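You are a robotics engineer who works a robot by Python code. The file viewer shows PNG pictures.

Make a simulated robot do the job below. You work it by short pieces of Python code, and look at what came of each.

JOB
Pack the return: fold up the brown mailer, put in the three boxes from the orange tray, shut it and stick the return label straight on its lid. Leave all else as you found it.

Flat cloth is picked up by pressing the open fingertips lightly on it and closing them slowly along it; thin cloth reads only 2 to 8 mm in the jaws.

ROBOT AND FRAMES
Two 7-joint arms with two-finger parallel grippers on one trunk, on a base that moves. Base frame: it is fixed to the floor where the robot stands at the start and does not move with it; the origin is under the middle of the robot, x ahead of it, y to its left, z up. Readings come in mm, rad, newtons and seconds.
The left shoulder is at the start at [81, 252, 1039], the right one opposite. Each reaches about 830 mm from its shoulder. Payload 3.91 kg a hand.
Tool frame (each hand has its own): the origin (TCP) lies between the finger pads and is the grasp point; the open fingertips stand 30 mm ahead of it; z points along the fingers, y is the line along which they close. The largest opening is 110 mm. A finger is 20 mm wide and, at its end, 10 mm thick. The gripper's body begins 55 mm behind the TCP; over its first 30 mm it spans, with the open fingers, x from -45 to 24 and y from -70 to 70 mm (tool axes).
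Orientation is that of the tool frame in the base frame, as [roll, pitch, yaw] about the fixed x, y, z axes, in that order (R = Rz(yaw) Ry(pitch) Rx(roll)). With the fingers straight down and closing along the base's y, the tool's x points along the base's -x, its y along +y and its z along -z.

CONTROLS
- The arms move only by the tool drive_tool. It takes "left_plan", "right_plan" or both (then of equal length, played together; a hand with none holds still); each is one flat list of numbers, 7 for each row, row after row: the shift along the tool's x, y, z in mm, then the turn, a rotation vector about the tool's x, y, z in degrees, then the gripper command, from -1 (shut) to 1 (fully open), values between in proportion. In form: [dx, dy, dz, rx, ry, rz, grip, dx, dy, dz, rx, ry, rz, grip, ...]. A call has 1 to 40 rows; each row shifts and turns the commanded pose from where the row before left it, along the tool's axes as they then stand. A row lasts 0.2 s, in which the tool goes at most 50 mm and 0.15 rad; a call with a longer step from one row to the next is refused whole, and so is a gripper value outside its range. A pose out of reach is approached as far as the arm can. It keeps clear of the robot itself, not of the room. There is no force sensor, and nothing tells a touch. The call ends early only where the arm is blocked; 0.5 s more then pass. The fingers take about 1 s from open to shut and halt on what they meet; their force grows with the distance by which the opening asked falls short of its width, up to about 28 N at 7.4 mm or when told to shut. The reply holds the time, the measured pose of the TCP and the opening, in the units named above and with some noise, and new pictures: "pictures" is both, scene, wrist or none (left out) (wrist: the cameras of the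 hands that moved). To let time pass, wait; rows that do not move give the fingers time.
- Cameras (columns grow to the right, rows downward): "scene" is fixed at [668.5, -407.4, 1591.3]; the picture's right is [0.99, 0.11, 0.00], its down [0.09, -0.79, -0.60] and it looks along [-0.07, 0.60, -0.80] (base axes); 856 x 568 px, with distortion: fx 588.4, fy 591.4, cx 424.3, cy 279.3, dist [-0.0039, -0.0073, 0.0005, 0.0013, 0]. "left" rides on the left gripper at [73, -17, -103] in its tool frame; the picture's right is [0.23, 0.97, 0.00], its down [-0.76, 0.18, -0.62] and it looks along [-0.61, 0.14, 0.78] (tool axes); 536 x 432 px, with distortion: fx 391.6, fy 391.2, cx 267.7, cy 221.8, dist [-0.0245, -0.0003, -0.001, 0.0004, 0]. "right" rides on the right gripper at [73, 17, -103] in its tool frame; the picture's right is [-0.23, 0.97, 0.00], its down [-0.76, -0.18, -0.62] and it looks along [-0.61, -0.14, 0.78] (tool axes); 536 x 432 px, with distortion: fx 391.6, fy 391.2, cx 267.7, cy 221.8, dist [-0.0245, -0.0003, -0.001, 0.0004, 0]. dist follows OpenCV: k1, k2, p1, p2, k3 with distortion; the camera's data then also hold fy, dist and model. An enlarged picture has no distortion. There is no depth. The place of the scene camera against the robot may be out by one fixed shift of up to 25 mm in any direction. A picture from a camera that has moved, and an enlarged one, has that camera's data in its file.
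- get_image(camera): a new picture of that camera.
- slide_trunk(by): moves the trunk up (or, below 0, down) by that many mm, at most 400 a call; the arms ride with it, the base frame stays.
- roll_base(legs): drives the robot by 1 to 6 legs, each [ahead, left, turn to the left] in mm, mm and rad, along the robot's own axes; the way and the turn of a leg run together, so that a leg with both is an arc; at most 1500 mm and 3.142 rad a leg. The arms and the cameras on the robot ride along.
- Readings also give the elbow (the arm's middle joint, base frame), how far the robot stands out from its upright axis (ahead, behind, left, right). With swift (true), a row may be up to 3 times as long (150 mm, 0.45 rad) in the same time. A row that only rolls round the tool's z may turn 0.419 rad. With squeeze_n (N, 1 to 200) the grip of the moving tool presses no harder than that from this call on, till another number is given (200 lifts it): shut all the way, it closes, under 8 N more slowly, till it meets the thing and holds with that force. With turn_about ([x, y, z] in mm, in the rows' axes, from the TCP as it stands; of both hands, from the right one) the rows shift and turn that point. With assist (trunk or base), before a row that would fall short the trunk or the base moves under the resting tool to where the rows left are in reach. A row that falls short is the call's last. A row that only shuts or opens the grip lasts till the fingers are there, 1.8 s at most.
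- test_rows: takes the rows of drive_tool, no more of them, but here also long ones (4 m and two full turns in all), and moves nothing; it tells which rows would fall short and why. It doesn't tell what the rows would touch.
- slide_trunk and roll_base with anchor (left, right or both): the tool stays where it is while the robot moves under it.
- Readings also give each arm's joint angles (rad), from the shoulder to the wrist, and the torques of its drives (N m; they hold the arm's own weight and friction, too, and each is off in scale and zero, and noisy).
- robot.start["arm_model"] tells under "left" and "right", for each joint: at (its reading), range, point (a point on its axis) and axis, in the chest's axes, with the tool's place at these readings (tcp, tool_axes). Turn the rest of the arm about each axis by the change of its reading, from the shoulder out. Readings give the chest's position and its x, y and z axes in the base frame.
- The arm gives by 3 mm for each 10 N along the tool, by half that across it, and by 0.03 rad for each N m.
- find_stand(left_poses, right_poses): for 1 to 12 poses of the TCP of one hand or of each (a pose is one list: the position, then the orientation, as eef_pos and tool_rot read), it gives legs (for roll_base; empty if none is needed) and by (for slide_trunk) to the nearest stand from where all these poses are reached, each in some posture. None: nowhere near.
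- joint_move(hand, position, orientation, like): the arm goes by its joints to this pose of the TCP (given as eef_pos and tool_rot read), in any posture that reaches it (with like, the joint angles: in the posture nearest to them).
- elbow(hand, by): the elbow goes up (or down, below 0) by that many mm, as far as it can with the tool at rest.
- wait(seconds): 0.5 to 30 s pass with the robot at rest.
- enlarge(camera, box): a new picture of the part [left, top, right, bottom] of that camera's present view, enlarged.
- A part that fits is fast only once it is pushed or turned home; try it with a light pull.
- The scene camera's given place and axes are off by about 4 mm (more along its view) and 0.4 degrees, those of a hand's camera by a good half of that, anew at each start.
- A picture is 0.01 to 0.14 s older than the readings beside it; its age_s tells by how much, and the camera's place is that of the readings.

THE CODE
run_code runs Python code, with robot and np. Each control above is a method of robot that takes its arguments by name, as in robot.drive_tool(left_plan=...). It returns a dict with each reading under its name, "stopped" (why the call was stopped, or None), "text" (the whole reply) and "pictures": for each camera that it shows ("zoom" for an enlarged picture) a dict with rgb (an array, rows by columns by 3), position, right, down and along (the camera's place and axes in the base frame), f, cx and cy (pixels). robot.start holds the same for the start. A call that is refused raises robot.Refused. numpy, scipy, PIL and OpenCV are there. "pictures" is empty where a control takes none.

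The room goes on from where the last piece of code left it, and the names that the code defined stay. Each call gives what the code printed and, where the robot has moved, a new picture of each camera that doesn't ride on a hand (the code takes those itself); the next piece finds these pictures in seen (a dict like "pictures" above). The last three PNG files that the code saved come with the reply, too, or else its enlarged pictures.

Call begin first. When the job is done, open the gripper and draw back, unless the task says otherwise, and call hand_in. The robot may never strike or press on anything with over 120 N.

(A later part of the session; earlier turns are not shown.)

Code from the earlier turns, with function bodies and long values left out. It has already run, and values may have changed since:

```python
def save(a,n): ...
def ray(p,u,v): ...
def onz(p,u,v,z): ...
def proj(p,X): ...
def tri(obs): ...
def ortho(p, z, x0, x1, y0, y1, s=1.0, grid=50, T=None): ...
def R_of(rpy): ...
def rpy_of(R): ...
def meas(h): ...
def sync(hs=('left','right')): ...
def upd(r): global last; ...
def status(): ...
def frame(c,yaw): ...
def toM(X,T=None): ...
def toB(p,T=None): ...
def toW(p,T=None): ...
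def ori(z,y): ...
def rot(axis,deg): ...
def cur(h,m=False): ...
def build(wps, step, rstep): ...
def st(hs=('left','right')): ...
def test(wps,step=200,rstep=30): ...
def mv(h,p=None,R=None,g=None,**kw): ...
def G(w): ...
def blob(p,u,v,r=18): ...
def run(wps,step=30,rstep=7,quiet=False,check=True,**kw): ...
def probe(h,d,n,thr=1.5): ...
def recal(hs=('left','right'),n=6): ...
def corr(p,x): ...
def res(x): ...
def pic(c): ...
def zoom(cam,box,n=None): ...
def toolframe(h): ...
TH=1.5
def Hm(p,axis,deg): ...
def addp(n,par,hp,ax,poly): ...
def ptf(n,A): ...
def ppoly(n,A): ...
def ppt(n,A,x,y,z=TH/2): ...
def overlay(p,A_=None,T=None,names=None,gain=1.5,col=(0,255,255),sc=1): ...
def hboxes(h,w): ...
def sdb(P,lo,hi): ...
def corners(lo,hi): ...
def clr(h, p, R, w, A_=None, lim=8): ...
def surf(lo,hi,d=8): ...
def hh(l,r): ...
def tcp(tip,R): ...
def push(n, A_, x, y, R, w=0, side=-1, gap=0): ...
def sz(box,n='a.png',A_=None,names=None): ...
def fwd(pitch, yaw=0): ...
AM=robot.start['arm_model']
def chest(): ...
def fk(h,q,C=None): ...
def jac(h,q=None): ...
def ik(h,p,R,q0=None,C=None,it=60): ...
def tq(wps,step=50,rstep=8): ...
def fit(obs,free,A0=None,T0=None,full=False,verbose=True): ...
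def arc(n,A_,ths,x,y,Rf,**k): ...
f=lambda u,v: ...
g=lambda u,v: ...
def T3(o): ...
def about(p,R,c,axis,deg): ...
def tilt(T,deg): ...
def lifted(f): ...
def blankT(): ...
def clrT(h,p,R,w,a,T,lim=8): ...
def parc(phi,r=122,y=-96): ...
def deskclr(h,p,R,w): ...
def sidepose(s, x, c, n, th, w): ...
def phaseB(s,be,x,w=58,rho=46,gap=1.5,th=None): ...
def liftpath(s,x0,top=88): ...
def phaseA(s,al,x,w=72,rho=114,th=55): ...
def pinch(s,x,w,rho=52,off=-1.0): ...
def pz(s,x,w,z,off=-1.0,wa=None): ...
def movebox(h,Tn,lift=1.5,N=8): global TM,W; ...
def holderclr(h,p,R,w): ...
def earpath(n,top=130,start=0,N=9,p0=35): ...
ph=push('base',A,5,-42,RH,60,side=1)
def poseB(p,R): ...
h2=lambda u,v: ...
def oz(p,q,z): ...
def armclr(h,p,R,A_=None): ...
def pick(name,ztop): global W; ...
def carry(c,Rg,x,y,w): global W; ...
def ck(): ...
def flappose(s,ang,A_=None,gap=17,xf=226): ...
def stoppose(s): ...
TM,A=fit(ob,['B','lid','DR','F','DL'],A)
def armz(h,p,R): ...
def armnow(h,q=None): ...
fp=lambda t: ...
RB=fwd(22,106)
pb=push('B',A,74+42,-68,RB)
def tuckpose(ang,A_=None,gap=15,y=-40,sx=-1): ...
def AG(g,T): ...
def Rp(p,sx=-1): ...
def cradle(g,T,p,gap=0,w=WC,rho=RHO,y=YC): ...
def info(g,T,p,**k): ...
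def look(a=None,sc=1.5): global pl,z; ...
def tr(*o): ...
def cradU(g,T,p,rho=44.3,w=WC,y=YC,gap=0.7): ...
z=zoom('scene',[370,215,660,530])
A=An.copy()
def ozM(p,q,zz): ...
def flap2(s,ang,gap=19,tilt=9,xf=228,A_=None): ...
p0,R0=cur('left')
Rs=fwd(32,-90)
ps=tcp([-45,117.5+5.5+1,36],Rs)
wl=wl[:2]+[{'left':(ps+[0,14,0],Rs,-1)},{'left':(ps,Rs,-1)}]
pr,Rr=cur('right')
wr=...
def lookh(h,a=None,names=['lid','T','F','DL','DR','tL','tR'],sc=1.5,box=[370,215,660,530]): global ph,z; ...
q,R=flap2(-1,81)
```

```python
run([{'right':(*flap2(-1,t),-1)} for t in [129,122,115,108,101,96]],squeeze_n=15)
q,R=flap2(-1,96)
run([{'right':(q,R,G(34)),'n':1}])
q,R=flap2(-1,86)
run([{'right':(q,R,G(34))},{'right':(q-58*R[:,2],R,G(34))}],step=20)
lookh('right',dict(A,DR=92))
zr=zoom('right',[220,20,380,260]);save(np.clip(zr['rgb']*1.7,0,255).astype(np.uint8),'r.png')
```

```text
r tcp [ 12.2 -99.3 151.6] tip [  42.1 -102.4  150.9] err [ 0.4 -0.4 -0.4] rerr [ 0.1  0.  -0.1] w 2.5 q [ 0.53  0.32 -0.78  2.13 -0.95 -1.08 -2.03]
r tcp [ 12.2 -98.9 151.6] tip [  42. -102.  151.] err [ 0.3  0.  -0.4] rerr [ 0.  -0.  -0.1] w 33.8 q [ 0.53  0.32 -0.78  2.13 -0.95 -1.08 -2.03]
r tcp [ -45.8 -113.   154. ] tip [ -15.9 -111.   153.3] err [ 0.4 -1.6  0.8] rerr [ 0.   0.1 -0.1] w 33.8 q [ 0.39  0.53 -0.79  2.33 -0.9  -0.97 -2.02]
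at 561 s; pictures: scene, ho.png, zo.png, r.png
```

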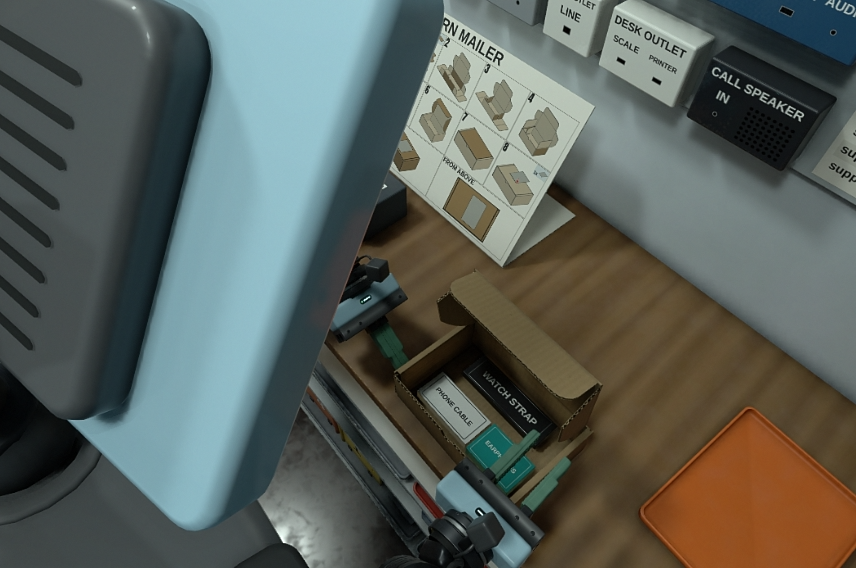

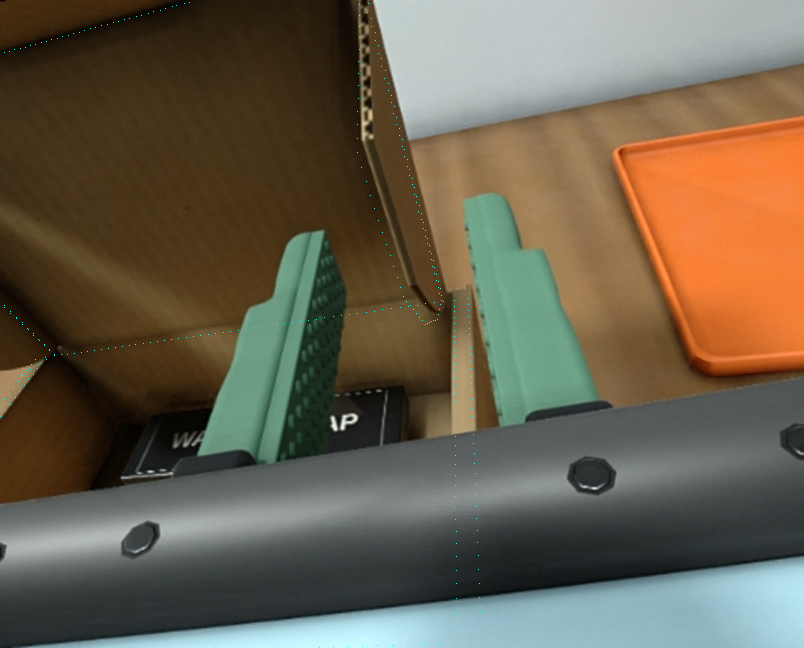

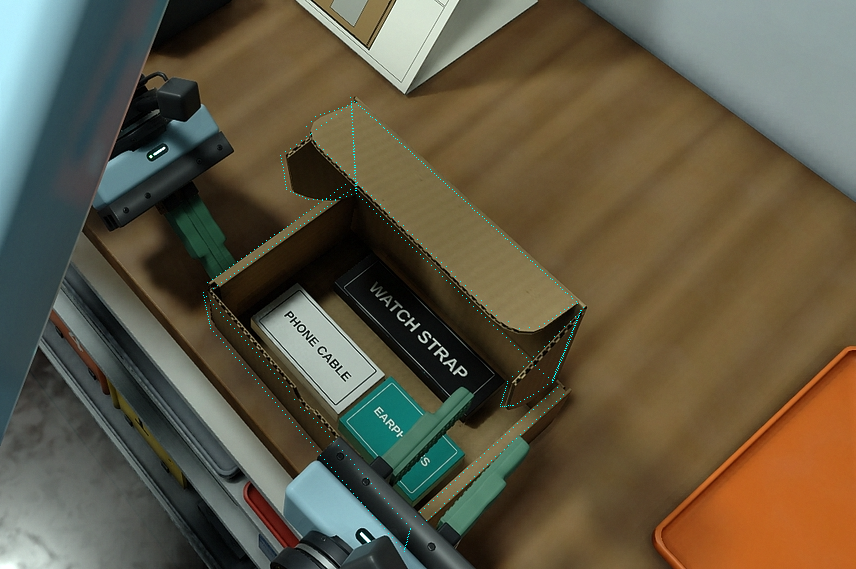

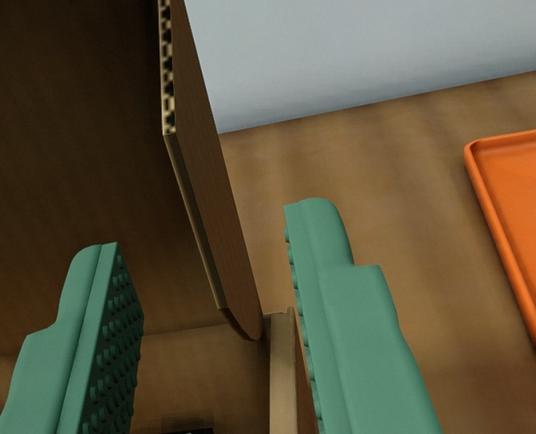

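```python
obs=[(ph,'DR',257,-162.7,366/1.5,139/1.5),(ph,'DR',204.5,-162.7,411/1.5,285/1.5),(ph,'lid',143,104.7,60/1.5,348/1.5),(ph,'tR',71,-189.8,453/1.5,290/1.5),
(z,'lid',284.5,104.7,354,98),(z,'lid',284.5,-104.7,585,307),(z,'DL',257,162.7,287,156),(z,'DL',204.5,162.7,293,194),(z,'DR',204.5,-162.7,507,404),(z,'SR',74.7,-183.3,569,389),(z,'SL',-74.7,183.3,210,285)]
Tn,An=fit(obs,['B','lid','DR','DL'],A0=dict(A,DR=92))
print(180-An['B']-An['lid'])
save(np.asarray(overlay(ph,An,Tn,sc=1.5)),'ho.png');save(np.asarray(overlay(z,An,Tn)),'zo.png')
```

```text
dx,dy,yaw,dz,roll,pitch [ 3.7 -1.5  0.2  0.  -0.  -0. ] {'B': 90.2, 'lid': 8.4, 'DR': 90.7, 'DL': 79.4} res [2.3 1.1 0.7 2.9 0.6 1.6 0.7 2.4 0.5 1.8 0.7]
81.39851746319074
at 561 s; pictures: ho.png, zo.png
```

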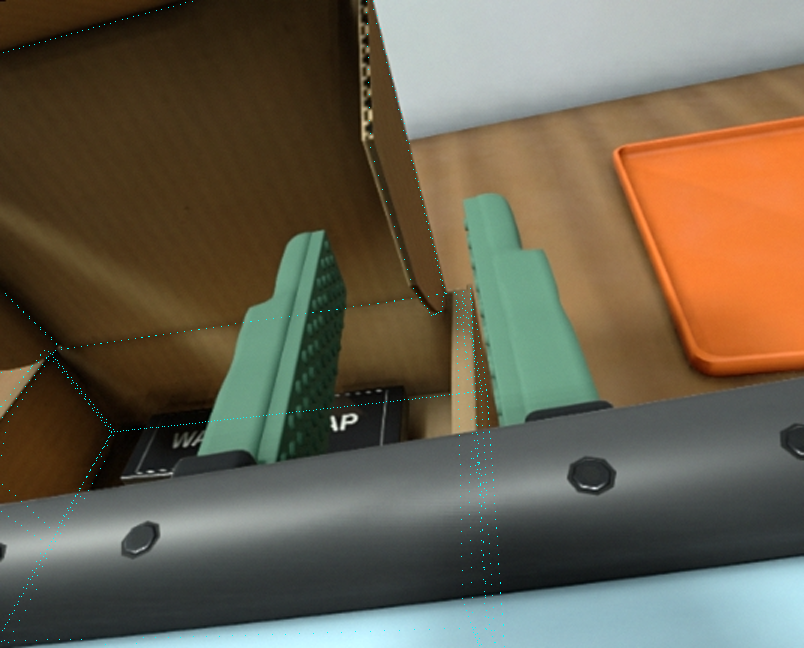

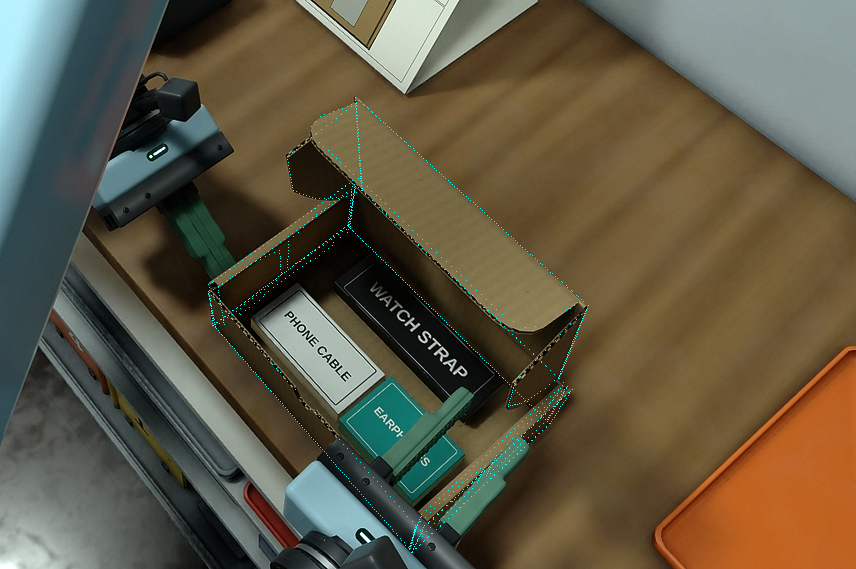

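```python
TM=Tn.copy();W=TM.copy();A=An.copy()
RsR=fwd(32,90);psR=tcp([-45,-(117.5+5.5+2.5),36],RsR)
pr,Rr=cur('right')
wr=[{'right':(np.array([-60,-190,150.]),fwd(15,40),-1)},{'right':(psR+[0,-35,50],RsR,-1)},{'right':(psR+[0,-12,0],RsR,-1)},{'right':(psR,RsR,-1)}]
print(tq(wr))
for w in wr: print(armclr('right',*w['right'][:2]),clr('right',*w['right'][:2],2,A,20))
p0,R0=cur('left');q,R=flap2(1,79.5)
wl=[{'left':(p0+[0,25,5],R0,-1)},{'left':(np.array([-35,190,150.]),fwd(18,-55),G(34))},{'left':(q-56*R[:,2],R,G(34))},{'left':(q,R,G(34))}]+[{'left':(*flap2(1,t),-1)} for t in range(88,137,8)]
print(tq(wl))
for w in wl[:4]: print(armclr('left',*w['left'][:2]),clr('left',*w['left'][:2],34,A,20))
```

```text
every row is in reach
(0.0, {}) {}
(0.1, {}) {}
(0.0, {}) {'SR': ('tip+', 16.4)}
(0.0, {}) {'eFR': ('tip+', 8.2), 'SR': ('tip+', 4.5), 'IR': ('tip-', 10.9)}
left hand would fall short: row 21, 22 (row 21: the arm would meet the other arm; short by 6.0 mm and 0.122 rad; the last pose is in reach with the trunk moved by 50.0 mm; with assist the robot looks for a place from which the rows are in reach)
(0.0, {}) {}
(0.0, {}) {}
(0.0, {}) {}
(0.0, {}) {'DL': ('fin-', 16.9)}
at 561 s; pictures: scene
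```

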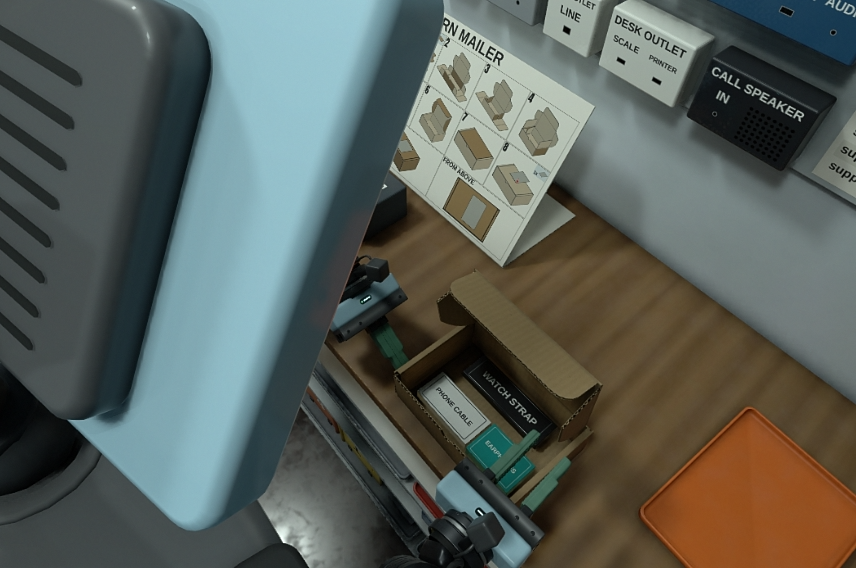

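```python
run(wr[:3]);run(wr[3:],step=6)
print(tq(wl))
run(wl[:3])
lookh('left',A)
```

```text
r tcp [ -45.  -162.6   53. ] tip [ -45.  -137.1   37.2] err [0.  0.3 1.1] rerr [ 0.2  0.2 -0. ] w 0.0 q [ 1.8   0.99 -2.06  1.72 -0.37  0.65 -1.84]
r tcp [ -45.2 -152.4   52.7] tip [ -45.3 -127.    36.8] err [-0.2 -1.5  0.8] rerr [0.  0.2 0. ] w 0.0 q [ 1.8   0.97 -2.06  1.74 -0.38  0.61 -1.83]
every row is in reach
l tcp [-40.8 122.3 151.6] tip [-11.3 116.8 151.3] err [ 1.4 -0.6 -0.2] rerr [-0.1  0.  -0.3] w 34.2 q [ 1.34  0.64 -1.81  2.27 -0.77 -1.57 -1.49]
at 569 s; pictures: scene, ho.png, zo.png
```

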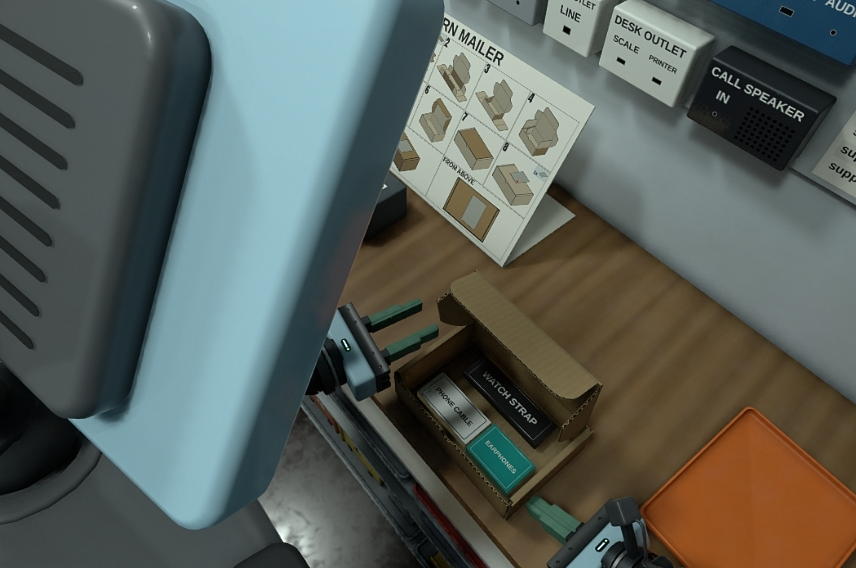

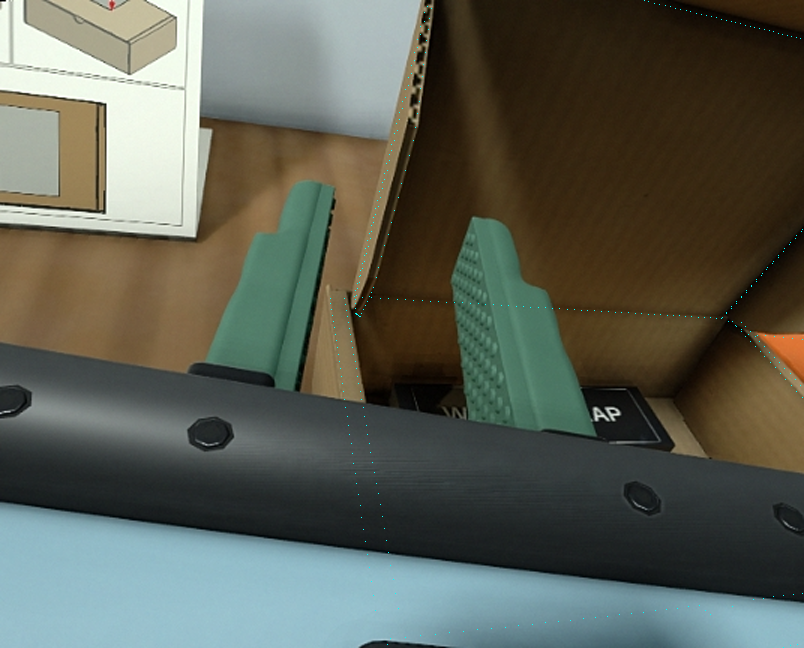

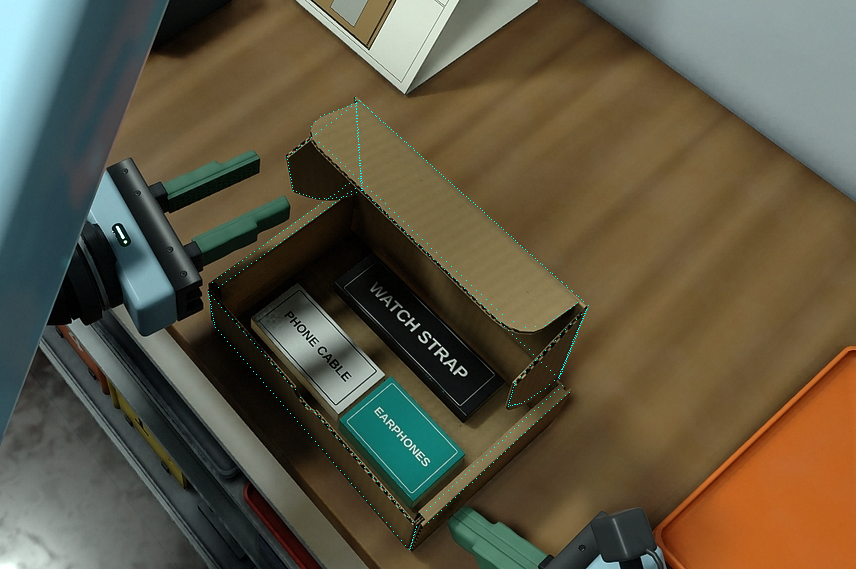

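```python
mv('right',psR+[0,3,0],RsR,-1)
q,R=flap2(1,79.5)
run([{'left':(q,R,G(34))}],step=20)
run([{'left':(q,R,-1),'n':1}],squeeze_n=15)
run([{'left':(*flap2(1,t),-1)} for t in [86,93,100,107,114,121,128,133,137]],squeeze_n=15)
z0=zoom('scene',[370,215,660,530]);save(np.asarray(overlay(z0,dict(A,DL=137),TM)),'z0.png')
run([{'left':(*flap2(1,t),-1)} for t in [129,122,115,108,101,96]],squeeze_n=15)
q,R=flap2(1,96)
run([{'left':(q,R,G(34)),'n':1}])
q,R=flap2(1,86)
run([{'left':(q,R,G(34))},{'left':(q-56*R[:,2],R,G(34))}],step=20)
lookh('left',dict(A,DL=91))
```

```text
r tcp [ -43.9 -146.9   52.9] tip [ -43.9 -121.5   37. ] err [1.1 1.  1. ] rerr [-0.   0.2 -0.1] w 0.0 q [ 1.8   0.97 -2.06  1.74 -0.38  0.61 -1.82]
l tcp [ 13.8 111.5 150.9] tip [ 43.3 106.1 150.6] err [ 0.9 -1.3 -0.4] rerr [-0.1 -0.  -0. ] w 34.2 q [ 1.4   0.6  -1.75  2.12 -0.67 -1.45 -1.44]
l tcp [ 13.5 111.7 151.2] tip [ 43.  106.3 150.9] err [ 0.6 -1.2 -0.1] rerr [-0.1  0.   0.1] w 2.4 q [ 1.4   0.6  -1.75  2.12 -0.67 -1.45 -1.44]
l tcp [ 26.1  68.9 153.2] tip [ 46.7  90.7 151.6] err [-1.3  0.5 -0.3] rerr [-0.1 -0.1  0.2] w 2.4 q [ 1.01 -0.14 -1.12  1.41 -1.12 -2.01 -1.68]
l tcp [ 12.2  99.9 151. ] tip [ 42.1 103.  150.7] err [-0.1  1.  -0.2] rerr [-0.   0.  -0.1] w 2.4 q [ 0.84  0.33 -1.16  2.01 -0.95 -1.42 -1.84]
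l tcp [ 14.   99.4 151.7] tip [ 43.9 102.5 151.4] err [1.7 0.5 0.5] rerr [ 0.   0.1 -0. ] w 33.4 q [ 0.84  0.33 -1.15  2.01 -0.95 -1.41 -1.84]
l tcp [-42.6 111.7 152.1] tip [-12.7 109.6 152. ] err [1.1 0.4 0.5] rerr [-0.2 -0.1  0. ] w 33.4 q [ 0.77  0.5  -1.23  2.22 -0.96 -1.34 -1.85]
at 579 s; pictures: scene, z0.png, ho.png, zo.png
```

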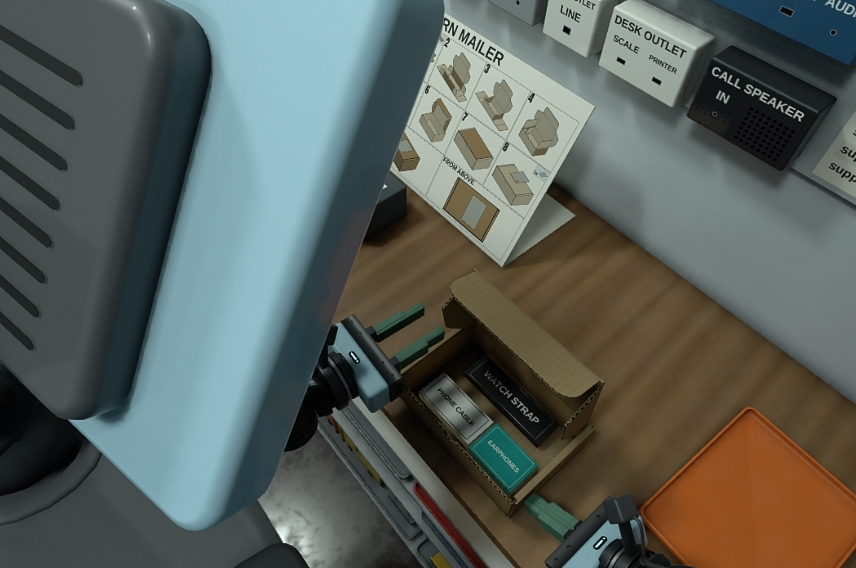

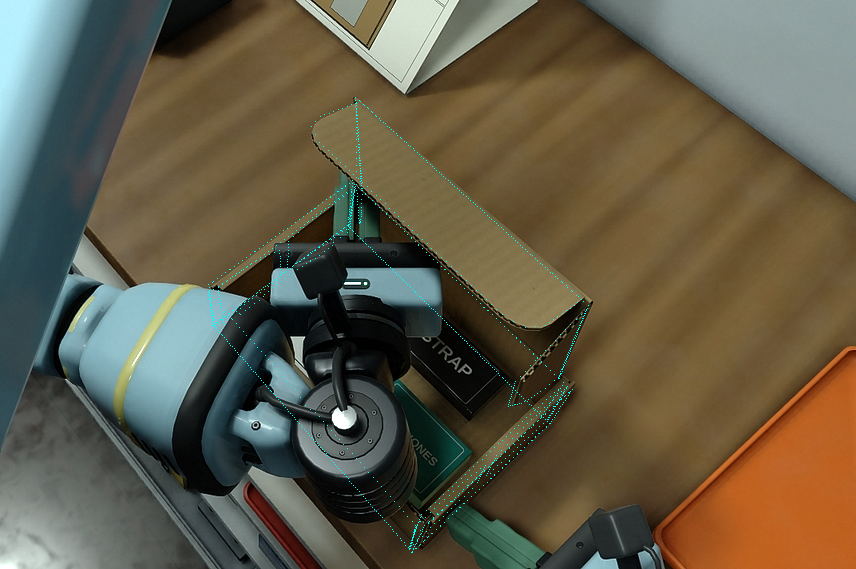

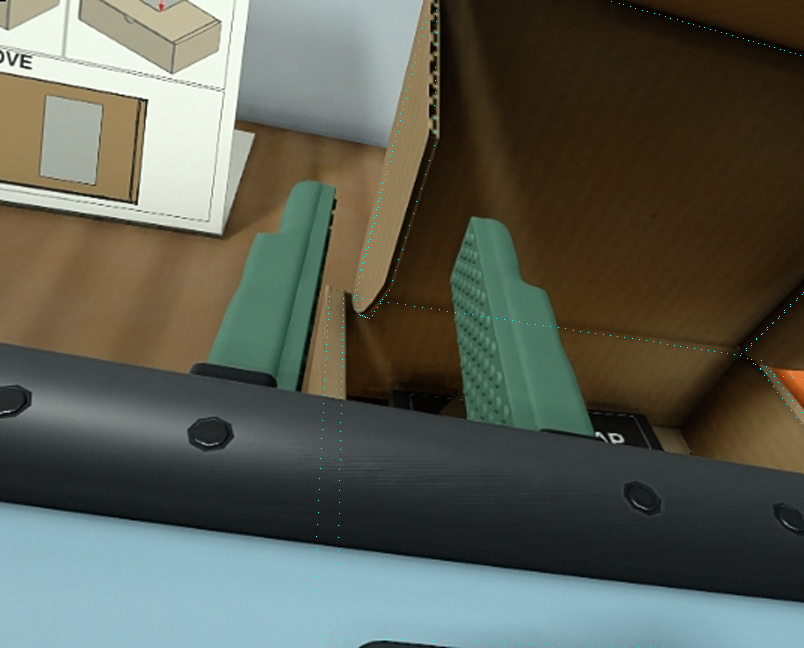

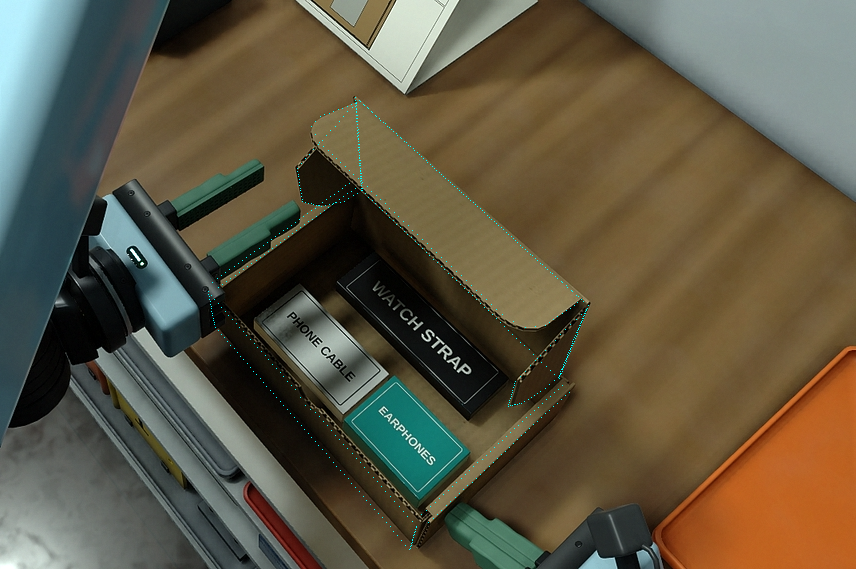

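```python
p0,R0=cur('left');pr,Rr=cur('right')
wr=[{'right':(pr+[0,-25,5],Rr,-1)},{'right':(np.array([20,-200,110.]),fwd(28,95),-1)}]
run(wr)
wl=[{'left':(p0+[-15,0,10],R0,G(34))},{'left':(np.array([-90,60,215.]),fwd(35,-5)@rot('z',0),G(43))},{'left':(np.array([-85,-20,250.]),Rp(55),G(43))}]
print(tq(wl))
run(wl)
pl=pic('left');pr_=pic('right');z=zoom('scene',[370,215,660,530])
save(np.asarray(overlay(pl,dict(A,DL=91),TM,sc=1.5)),'lo.png');save(np.asarray(overlay(pr_,dict(A,DL=91),TM,sc=1.5)),'ro.png');save(np.asarray(overlay(z,dict(A,DL=91),TM)),'zo.png')
```

```text
r tcp [  20.5 -201.2  110.6] tip [  18.3 -174.7   96.5] err [ 0.5 -1.2  0.6] rerr [ 0.1 -0.1 -0.2] w 0.0 q [ 1.85  0.93 -1.97  1.42 -0.3   1.02 -1.87]
every row is in reach
l tcp [-84.7 -20.8 250.9] tip [-67.5 -20.9 226.4] err [ 0.3 -0.8  0.9] rerr [-0.1 -0.1 -0.1] w 43.8 q [ 2.21  0.05 -1.66  2.04  1.2  -1.65 -2.71]
at 586 s; pictures: scene, lo.png, ro.png, zo.png
```

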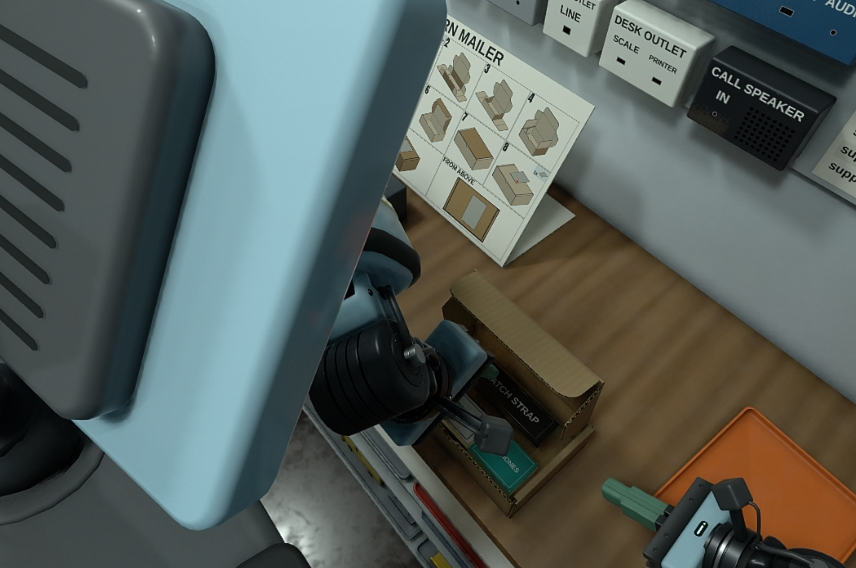

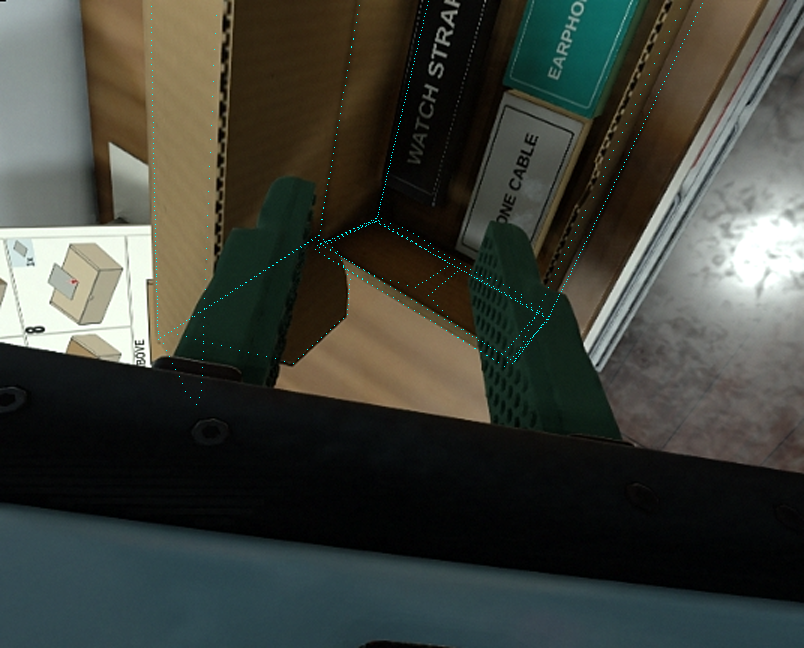

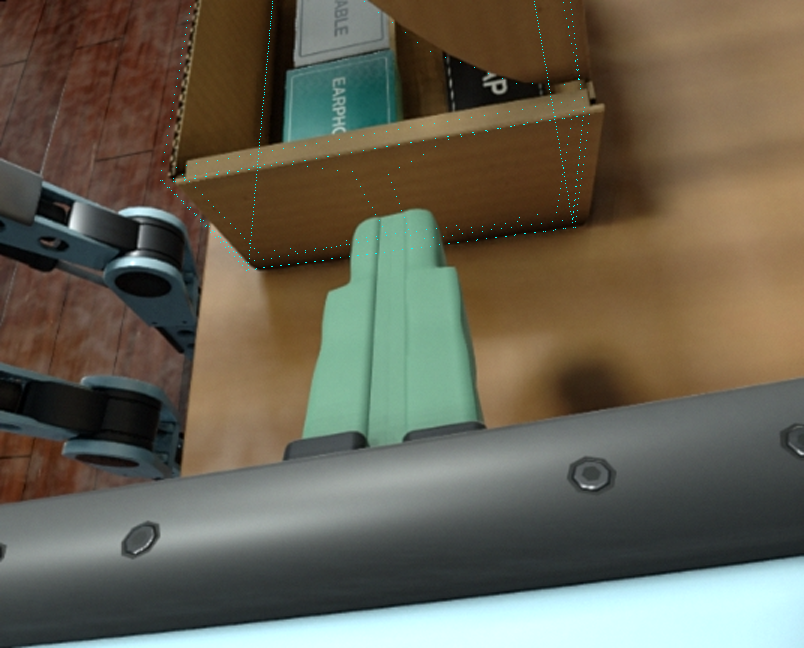

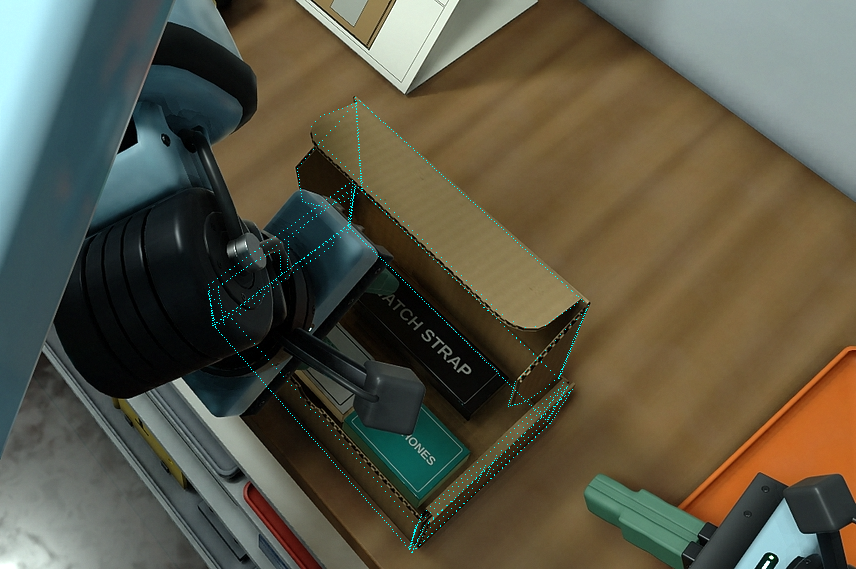

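```python
s=1.5
obs=[(pr_,'SR',74.7,-183.3,604/s,104/s),(pr_,'SR',-74.7,-183.3,176/s,183/s),(pr_,'SR',74.7,-115,590/s,221/s),(pr_,'SR',-74.7,-115,253/s,268/s),(pr_,'F',-140.6,-112.7,174/s,174/s),
(z,'lid',284.5,104.7,355,97),(z,'lid',284.5,-104.7,590,303),(z,'SR',74.7,-183.3,575,383),(z,'SR',-74.7,-115,420,546),(z,'DL',257,162.7,297,166),(pl,'DL',257,162.7,292/s,364/s),(pl,'DL',204.5,162.7,346/s,316/s),
(pr_,'B',142,-112.7,592/s,97/s),(z,'DR',204.5,-162.7,513,402)]
Tn,An=fit(obs,['B','lid','DL','F','DR'],A0=dict(A,DL=91))
print(180-An['B']-An['lid'])
save(np.asarray(overlay(pl,An,Tn,sc=1.5)),'lo.png');save(np.asarray(overlay(pr_,An,Tn,sc=1.5)),'ro.png');save(np.asarray(overlay(z,An,Tn)),'zo.png')
print(AM['left']['range'])
```

```text
dx,dy,yaw,dz,roll,pitch [ 3.8  0.   0.8  0.  -0.  -0. ] {'B': 91.6, 'lid': 7.1, 'DL': 89.0, 'F': 86.5, 'DR': 89.3} res [0.9 1.  1.4 1.9 2.1 1.  0.7 0.7 2.8 0.7 0.4 0.6 2.  0.8]
81.35454272416817
[[-1.15192, 2.96706], [-0.40143, 2.56563], [-2.56563, 2.56563], [0.03491, 2.51327], [-2.86234, 2.86234], [-2.00713, 2.00713], [-3.00197, 3.00197]]
at 586 s; pictures: lo.png, ro.png, zo.png
```

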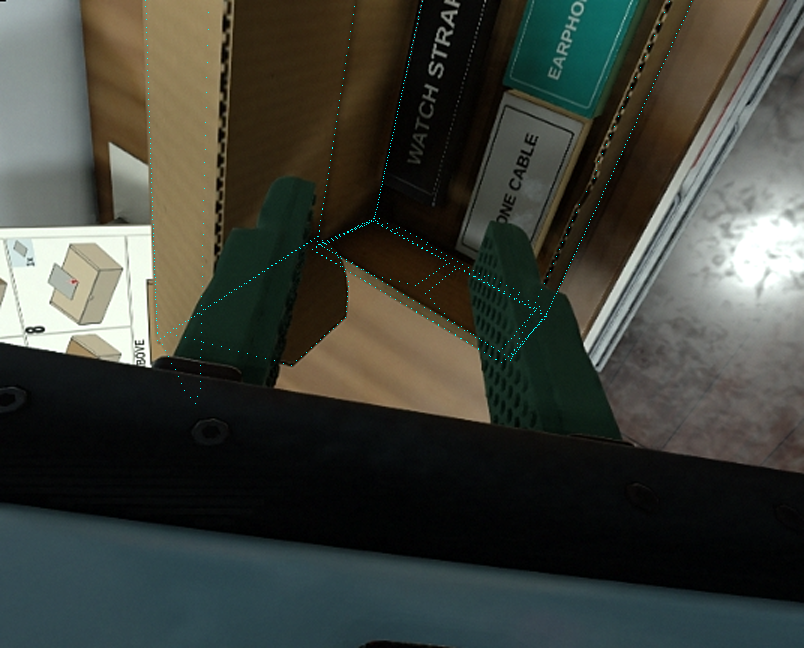

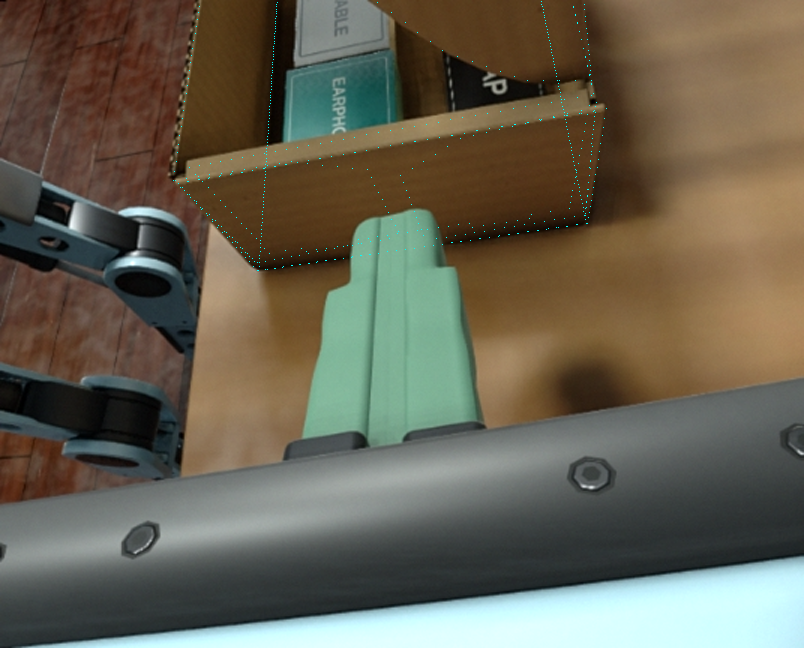

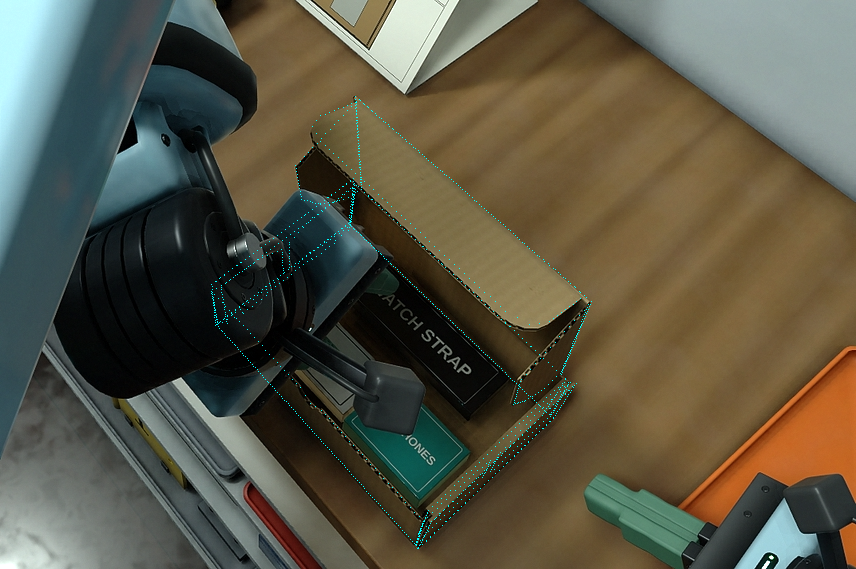

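```python
TM=Tn.copy();W=TM.copy();A=An.copy();A['T']=62.5
WC=43;RHO=38;YC=-45
def cradle(g,T,p,gap=0.7,w=None,rho=None,y=None):
    w=WC if w is None else w;rho=RHO if rho is None else rho;y=YC if y is None else y
    a=AG(g,T);R=Rp(p);nu=90+g-T
    if p<nu: P=ppt('T',a,284.5+rho+10,y,-gap);tip=P-(w/2+10)*R[:,1]
    else: P=ppt('T',a,284.5+rho,y,-gap);tip=P-(w/2)*R[:,1]
    return tcp(tip,R),R
path=[(81.4,62.5,55),(81,72,55),(79,80,55),(72,81,55),(65,81,55),(58,81,55),(51,81,55),(45,83,53),(40,88,51),(36,95,49),(32,100,47),(28,102,45),(24,102,43),(20,102,40)]
for s_ in path: info(*s_,w=WC)
print(ppt('F',A,-140.6,0,TH))
q,R=cradle(*path[0],gap=10)
wl=[{'left':(np.array([q[0]-45,YC,q[2]+10]),R,G(WC))},{'left':(q+[-12,0,6],R,G(WC))},{'left':(q,R,G(WC))}]
print(tq(wl+[{'left':(*cradle(*s_),G(WC))} for s_ in path]))
for dx in (0,-1,-2,-3): print(dx,clr('right',pb+[dx,0,0],RB,0,A,12))
wr=[{'right':(pb+[20,-70,40],RB,-1)},{'right':(pb+[8,0,0],RB,-1)}]
print(tq(wr))
```

```text
81.4 62.5 55 tcp [ 14.5 -45.  269.2] upper over lid 4.8 overlap -47.0 tucktip [ -6.7 230.1] lowerouter [  5.5 226.3]
81 72 55 tcp [ 11.2 -45.  261.1] upper over lid 1.7 overlap -39.4 tucktip [-10.3 219.8] lowerouter [  2.2 218.1]
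79 80 55 tcp [  5.5 -45.  251.9] upper over lid 0.6 overlap -31.3 tucktip [-16.1 208.3] lowerouter [ -3.5 208.9]
72 81 55 tcp [-10.9 -45.  240.8] upper over lid 2.8 overlap -24.4 tucktip [-32.3 195.4] lowerouter [-20.  197.9]
65 81 55 tcp [-26.  -45.  228.7] upper over lid 4.3 overlap -18.1 tucktip [-46.9 181.8] lowerouter [-35.  185.7]
58 81 55 tcp [-39.5 -45.  214.8] upper over lid 5.0 overlap -11.7 tucktip [-59.8 166.4] lowerouter [-48.5 171.9]
51 81 55 tcp [-51.2 -45.  199.4] upper over lid 4.9 overlap -5.2 tucktip [-70.8 149.6] lowerouter [-60.3 156.4]
45 83 53 tcp [-60.4 -45.  184.1] upper over lid 4.3 overlap -0.1 tucktip [-77.2 132.5] lowerouter [-67.9 140.9]
40 88 51 tcp [-65.7 -45.  169.9] upper over lid 3.5 overlap 5.4 tucktip [-78.4 115.5] lowerouter [-71.7 126.4]
36 95 49 tcp [-67.4 -45.  157.4] upper over lid 3.2 overlap 11.5 tucktip [-75.2 100.6] lowerouter [-71.9 113.8]
32 100 47 tcp [-69.  -45.  146.2] upper over lid 3.1 overlap 16.3 tucktip [-72.3  88. ] lowerouter [-72.  102.4]
28 102 45 tcp [-71.6 -45.  135.9] upper over lid 2.9 overlap 19.1 tucktip [-71.2  77.2] lowerouter [-73.   92.1]
24 102 43 tcp [-74.7 -45.  126. ] upper over lid 2.4 overlap 20.5 tucktip [-71.5  67.2] lowerouter [-74.5  82.1]
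20 102 40 tcp [-77.7 -45.  115.8] upper over lid 2.2 overlap 21.2 tucktip [-71.   57.2] lowerouter [-75.3  72. ]
[-77.337   0.     67.271]
every row is in reach
0 {'B': ('tip-', 3.8), 'lid': ('fin-', 8.9), 'eBR': ('fin-', 11.1), 'SR': ('fin-', 10.2), 'DR': ('fin-', 10.1)}
-1 {'B': ('tip-', 2.8), 'lid': ('fin-', 8.0), 'eBR': ('fin-', 10.1), 'SR': ('fin-', 9.3), 'tR': ('fin-', 11.2), 'IR': ('fin-', 11.2), 'DR': ('fin-', 9.2)}
-2 {'B': ('tip-', 1.8), 'lid': ('fin-', 7.2), 'eBR': ('fin-', 9.2), 'SR': ('fin-', 8.3), 'tR': ('fin-', 10.2), 'IR': ('fin-', 10.2), 'DR': ('fin-', 8.2)}
-3 {'B': ('tip-', 0.8), 'lid': ('fin-', 6.4), 'eBR': ('fin-', 8.2), 'SR': ('fin-', 7.4), 'tR': ('fin-', 9.2), 'IR': ('fin-', 9.2), 'DR': ('fin-', 7.3)}
right hand would fall short: row 3 (row 3: the arm is stretched; short by 9.0 mm and 0.017 rad; the last pose is in reach with the trunk moved by -100.0 mm; with assist the robot looks for a place from which the rows are in reach)
at 586 s; pictures: scene
```

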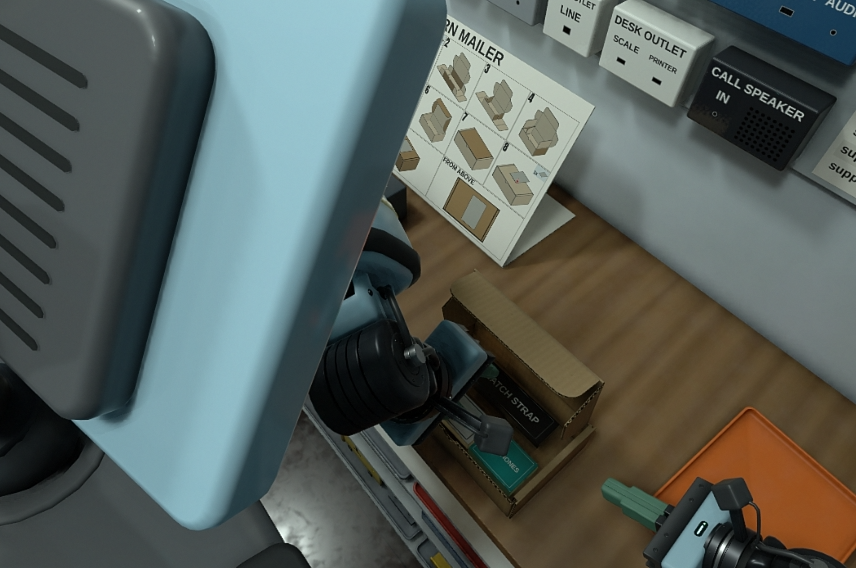

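```python
for pit,yw in [(22,102),(26,102),(30,102),(34,102),(30,105)]:
    R=fwd(pit,yw);q=tcp([86,-62,42],R)
    c=clr('right',q,R,0,A,12);q=q-[c['B'][1]-2.5,0,0]
    wr=[{'right':(q+[-10,-100,45],R,-1)},{'right':(q+[5,-68,22],R,-1)},{'right':(q+[5,0,0],R,-1)},{'right':(q,R,-1)}]
    print(pit,yw,q.round(1),clr('right',q,R,0,A,12),tq(wr)[:90],ik('right',q+[5,0,0],R)[0].round(2))
```

```text
22 102 [ 91.7 -89.2  53.2] {'B': ('tip-', 2.5), 'lid': ('fin-', 6.0), 'eBR': ('fin-', 8.3), 'SR': ('fin-', 7.2), 'tR': ('fin-', 9.5), 'IR': ('fin-', 9.5), 'DR': ('fin-', 7.4)} every row is in reach [ 1.64  0.33 -1.9   0.6  -0.14  1.36 -2.02]
26 102 [ 91.7 -88.4  55.2] {'B': ('tip-', 2.5), 'lid': ('fin-', 5.0), 'eBR': ('fin-', 8.6), 'SR': ('fin-', 7.4), 'tR': ('fin-', 9.7), 'IR': ('fin-', 9.7), 'DR': ('fin-', 7.5)} every row is in reach [ 1.68  0.36 -1.93  0.7  -0.19  1.28 -1.99]
30 102 [ 91.6 -87.4  57. ] {'B': ('tip-', 2.5), 'lid': ('fin-', 4.2), 'eBR': ('fin-', 8.8), 'SR': ('fin-', 7.5), 'tR': ('fin-', 9.8), 'IR': ('fin-', 9.8), 'DR': ('fin-', 7.6)} every row is in reach [ 1.72  0.38 -1.95  0.78 -0.23  1.22 -1.94]
34 102 [ 91.4 -86.3  58.8] {'B': ('tip-', 2.5), 'lid': ('fin-', 3.4), 'eBR': ('fin-', 8.9), 'SR': ('fin-', 7.5), 'tR': ('fin-', 9.8), 'IR': ('fin-', 9.8), 'DR': ('fin-', 7.6)} every row is in reach [ 1.77  0.4  -1.99  0.85 -0.28  1.15 -1.89]
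30 105 [ 93.  -87.1  57. ] {'B': ('tip-', 2.4), 'lid': ('fin-', 5.5), 'eBR': ('fin-', 11.3), 'SR': ('fin-', 10.2), 'DR': ('fin-', 9.7)} every row is in reach [ 1.71  0.33 -1.95  0.67 -0.24  1.31 -1.97]
at 586 s; pictures: scene
```

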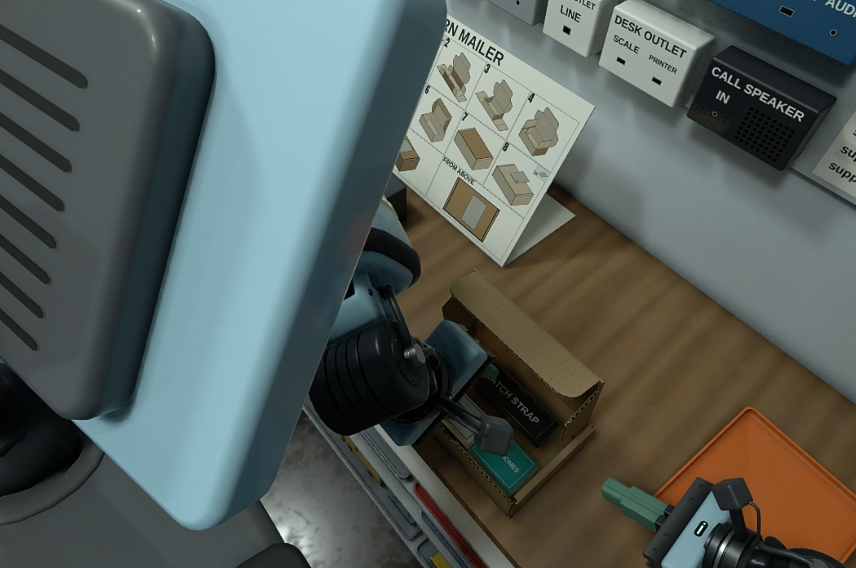

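```python
RB=fwd(26,103);pb=tcp([86,-62,42],RB);pb=pb-[clr('right',pb,RB,0,A,12)['B'][1]-2.5,0,0]
wr=[{'right':(pb+[-10,-100,45],RB,-1)},{'right':(pb+[6,-68,22],RB,-1)},{'right':(pb+[5,0,0],RB,-1)}]
run(wr,step=20);run([{'right':(pb,RB,-1)}],step=5)
run(wl,step=20)
look(A);save(pic('right')['rgb'],'r.png')
```

```text
r tcp [ 97.3 -89.3  53.8] tip [ 91.3 -63.   40.6] err [ 0.2 -1.  -1.4] rerr [-0.  -0.1 -0.1] w 0.0 q [ 1.66  0.33 -1.91  0.63 -0.2   1.33 -1.99]
r tcp [ 94.  -91.1  54.5] tip [ 88.  -64.8  41.3] err [ 1.8 -2.9 -0.7] rerr [-0.  -0.1 -0.1] w 0.0 q [ 1.67  0.36 -1.91  0.69 -0.21  1.3  -1.99]
l tcp [ 18.1 -45.5 278.9] tip [ 35.4 -45.4 254.4] err [ 0.6 -0.5  0.9] rerr [-0.1 -0.2  0.2] w 43.8 q [ 2.27  0.02 -1.72  1.65  1.25 -1.46 -3.01]
at 591 s; pictures: scene, lo.png, zo.png, r.png
```

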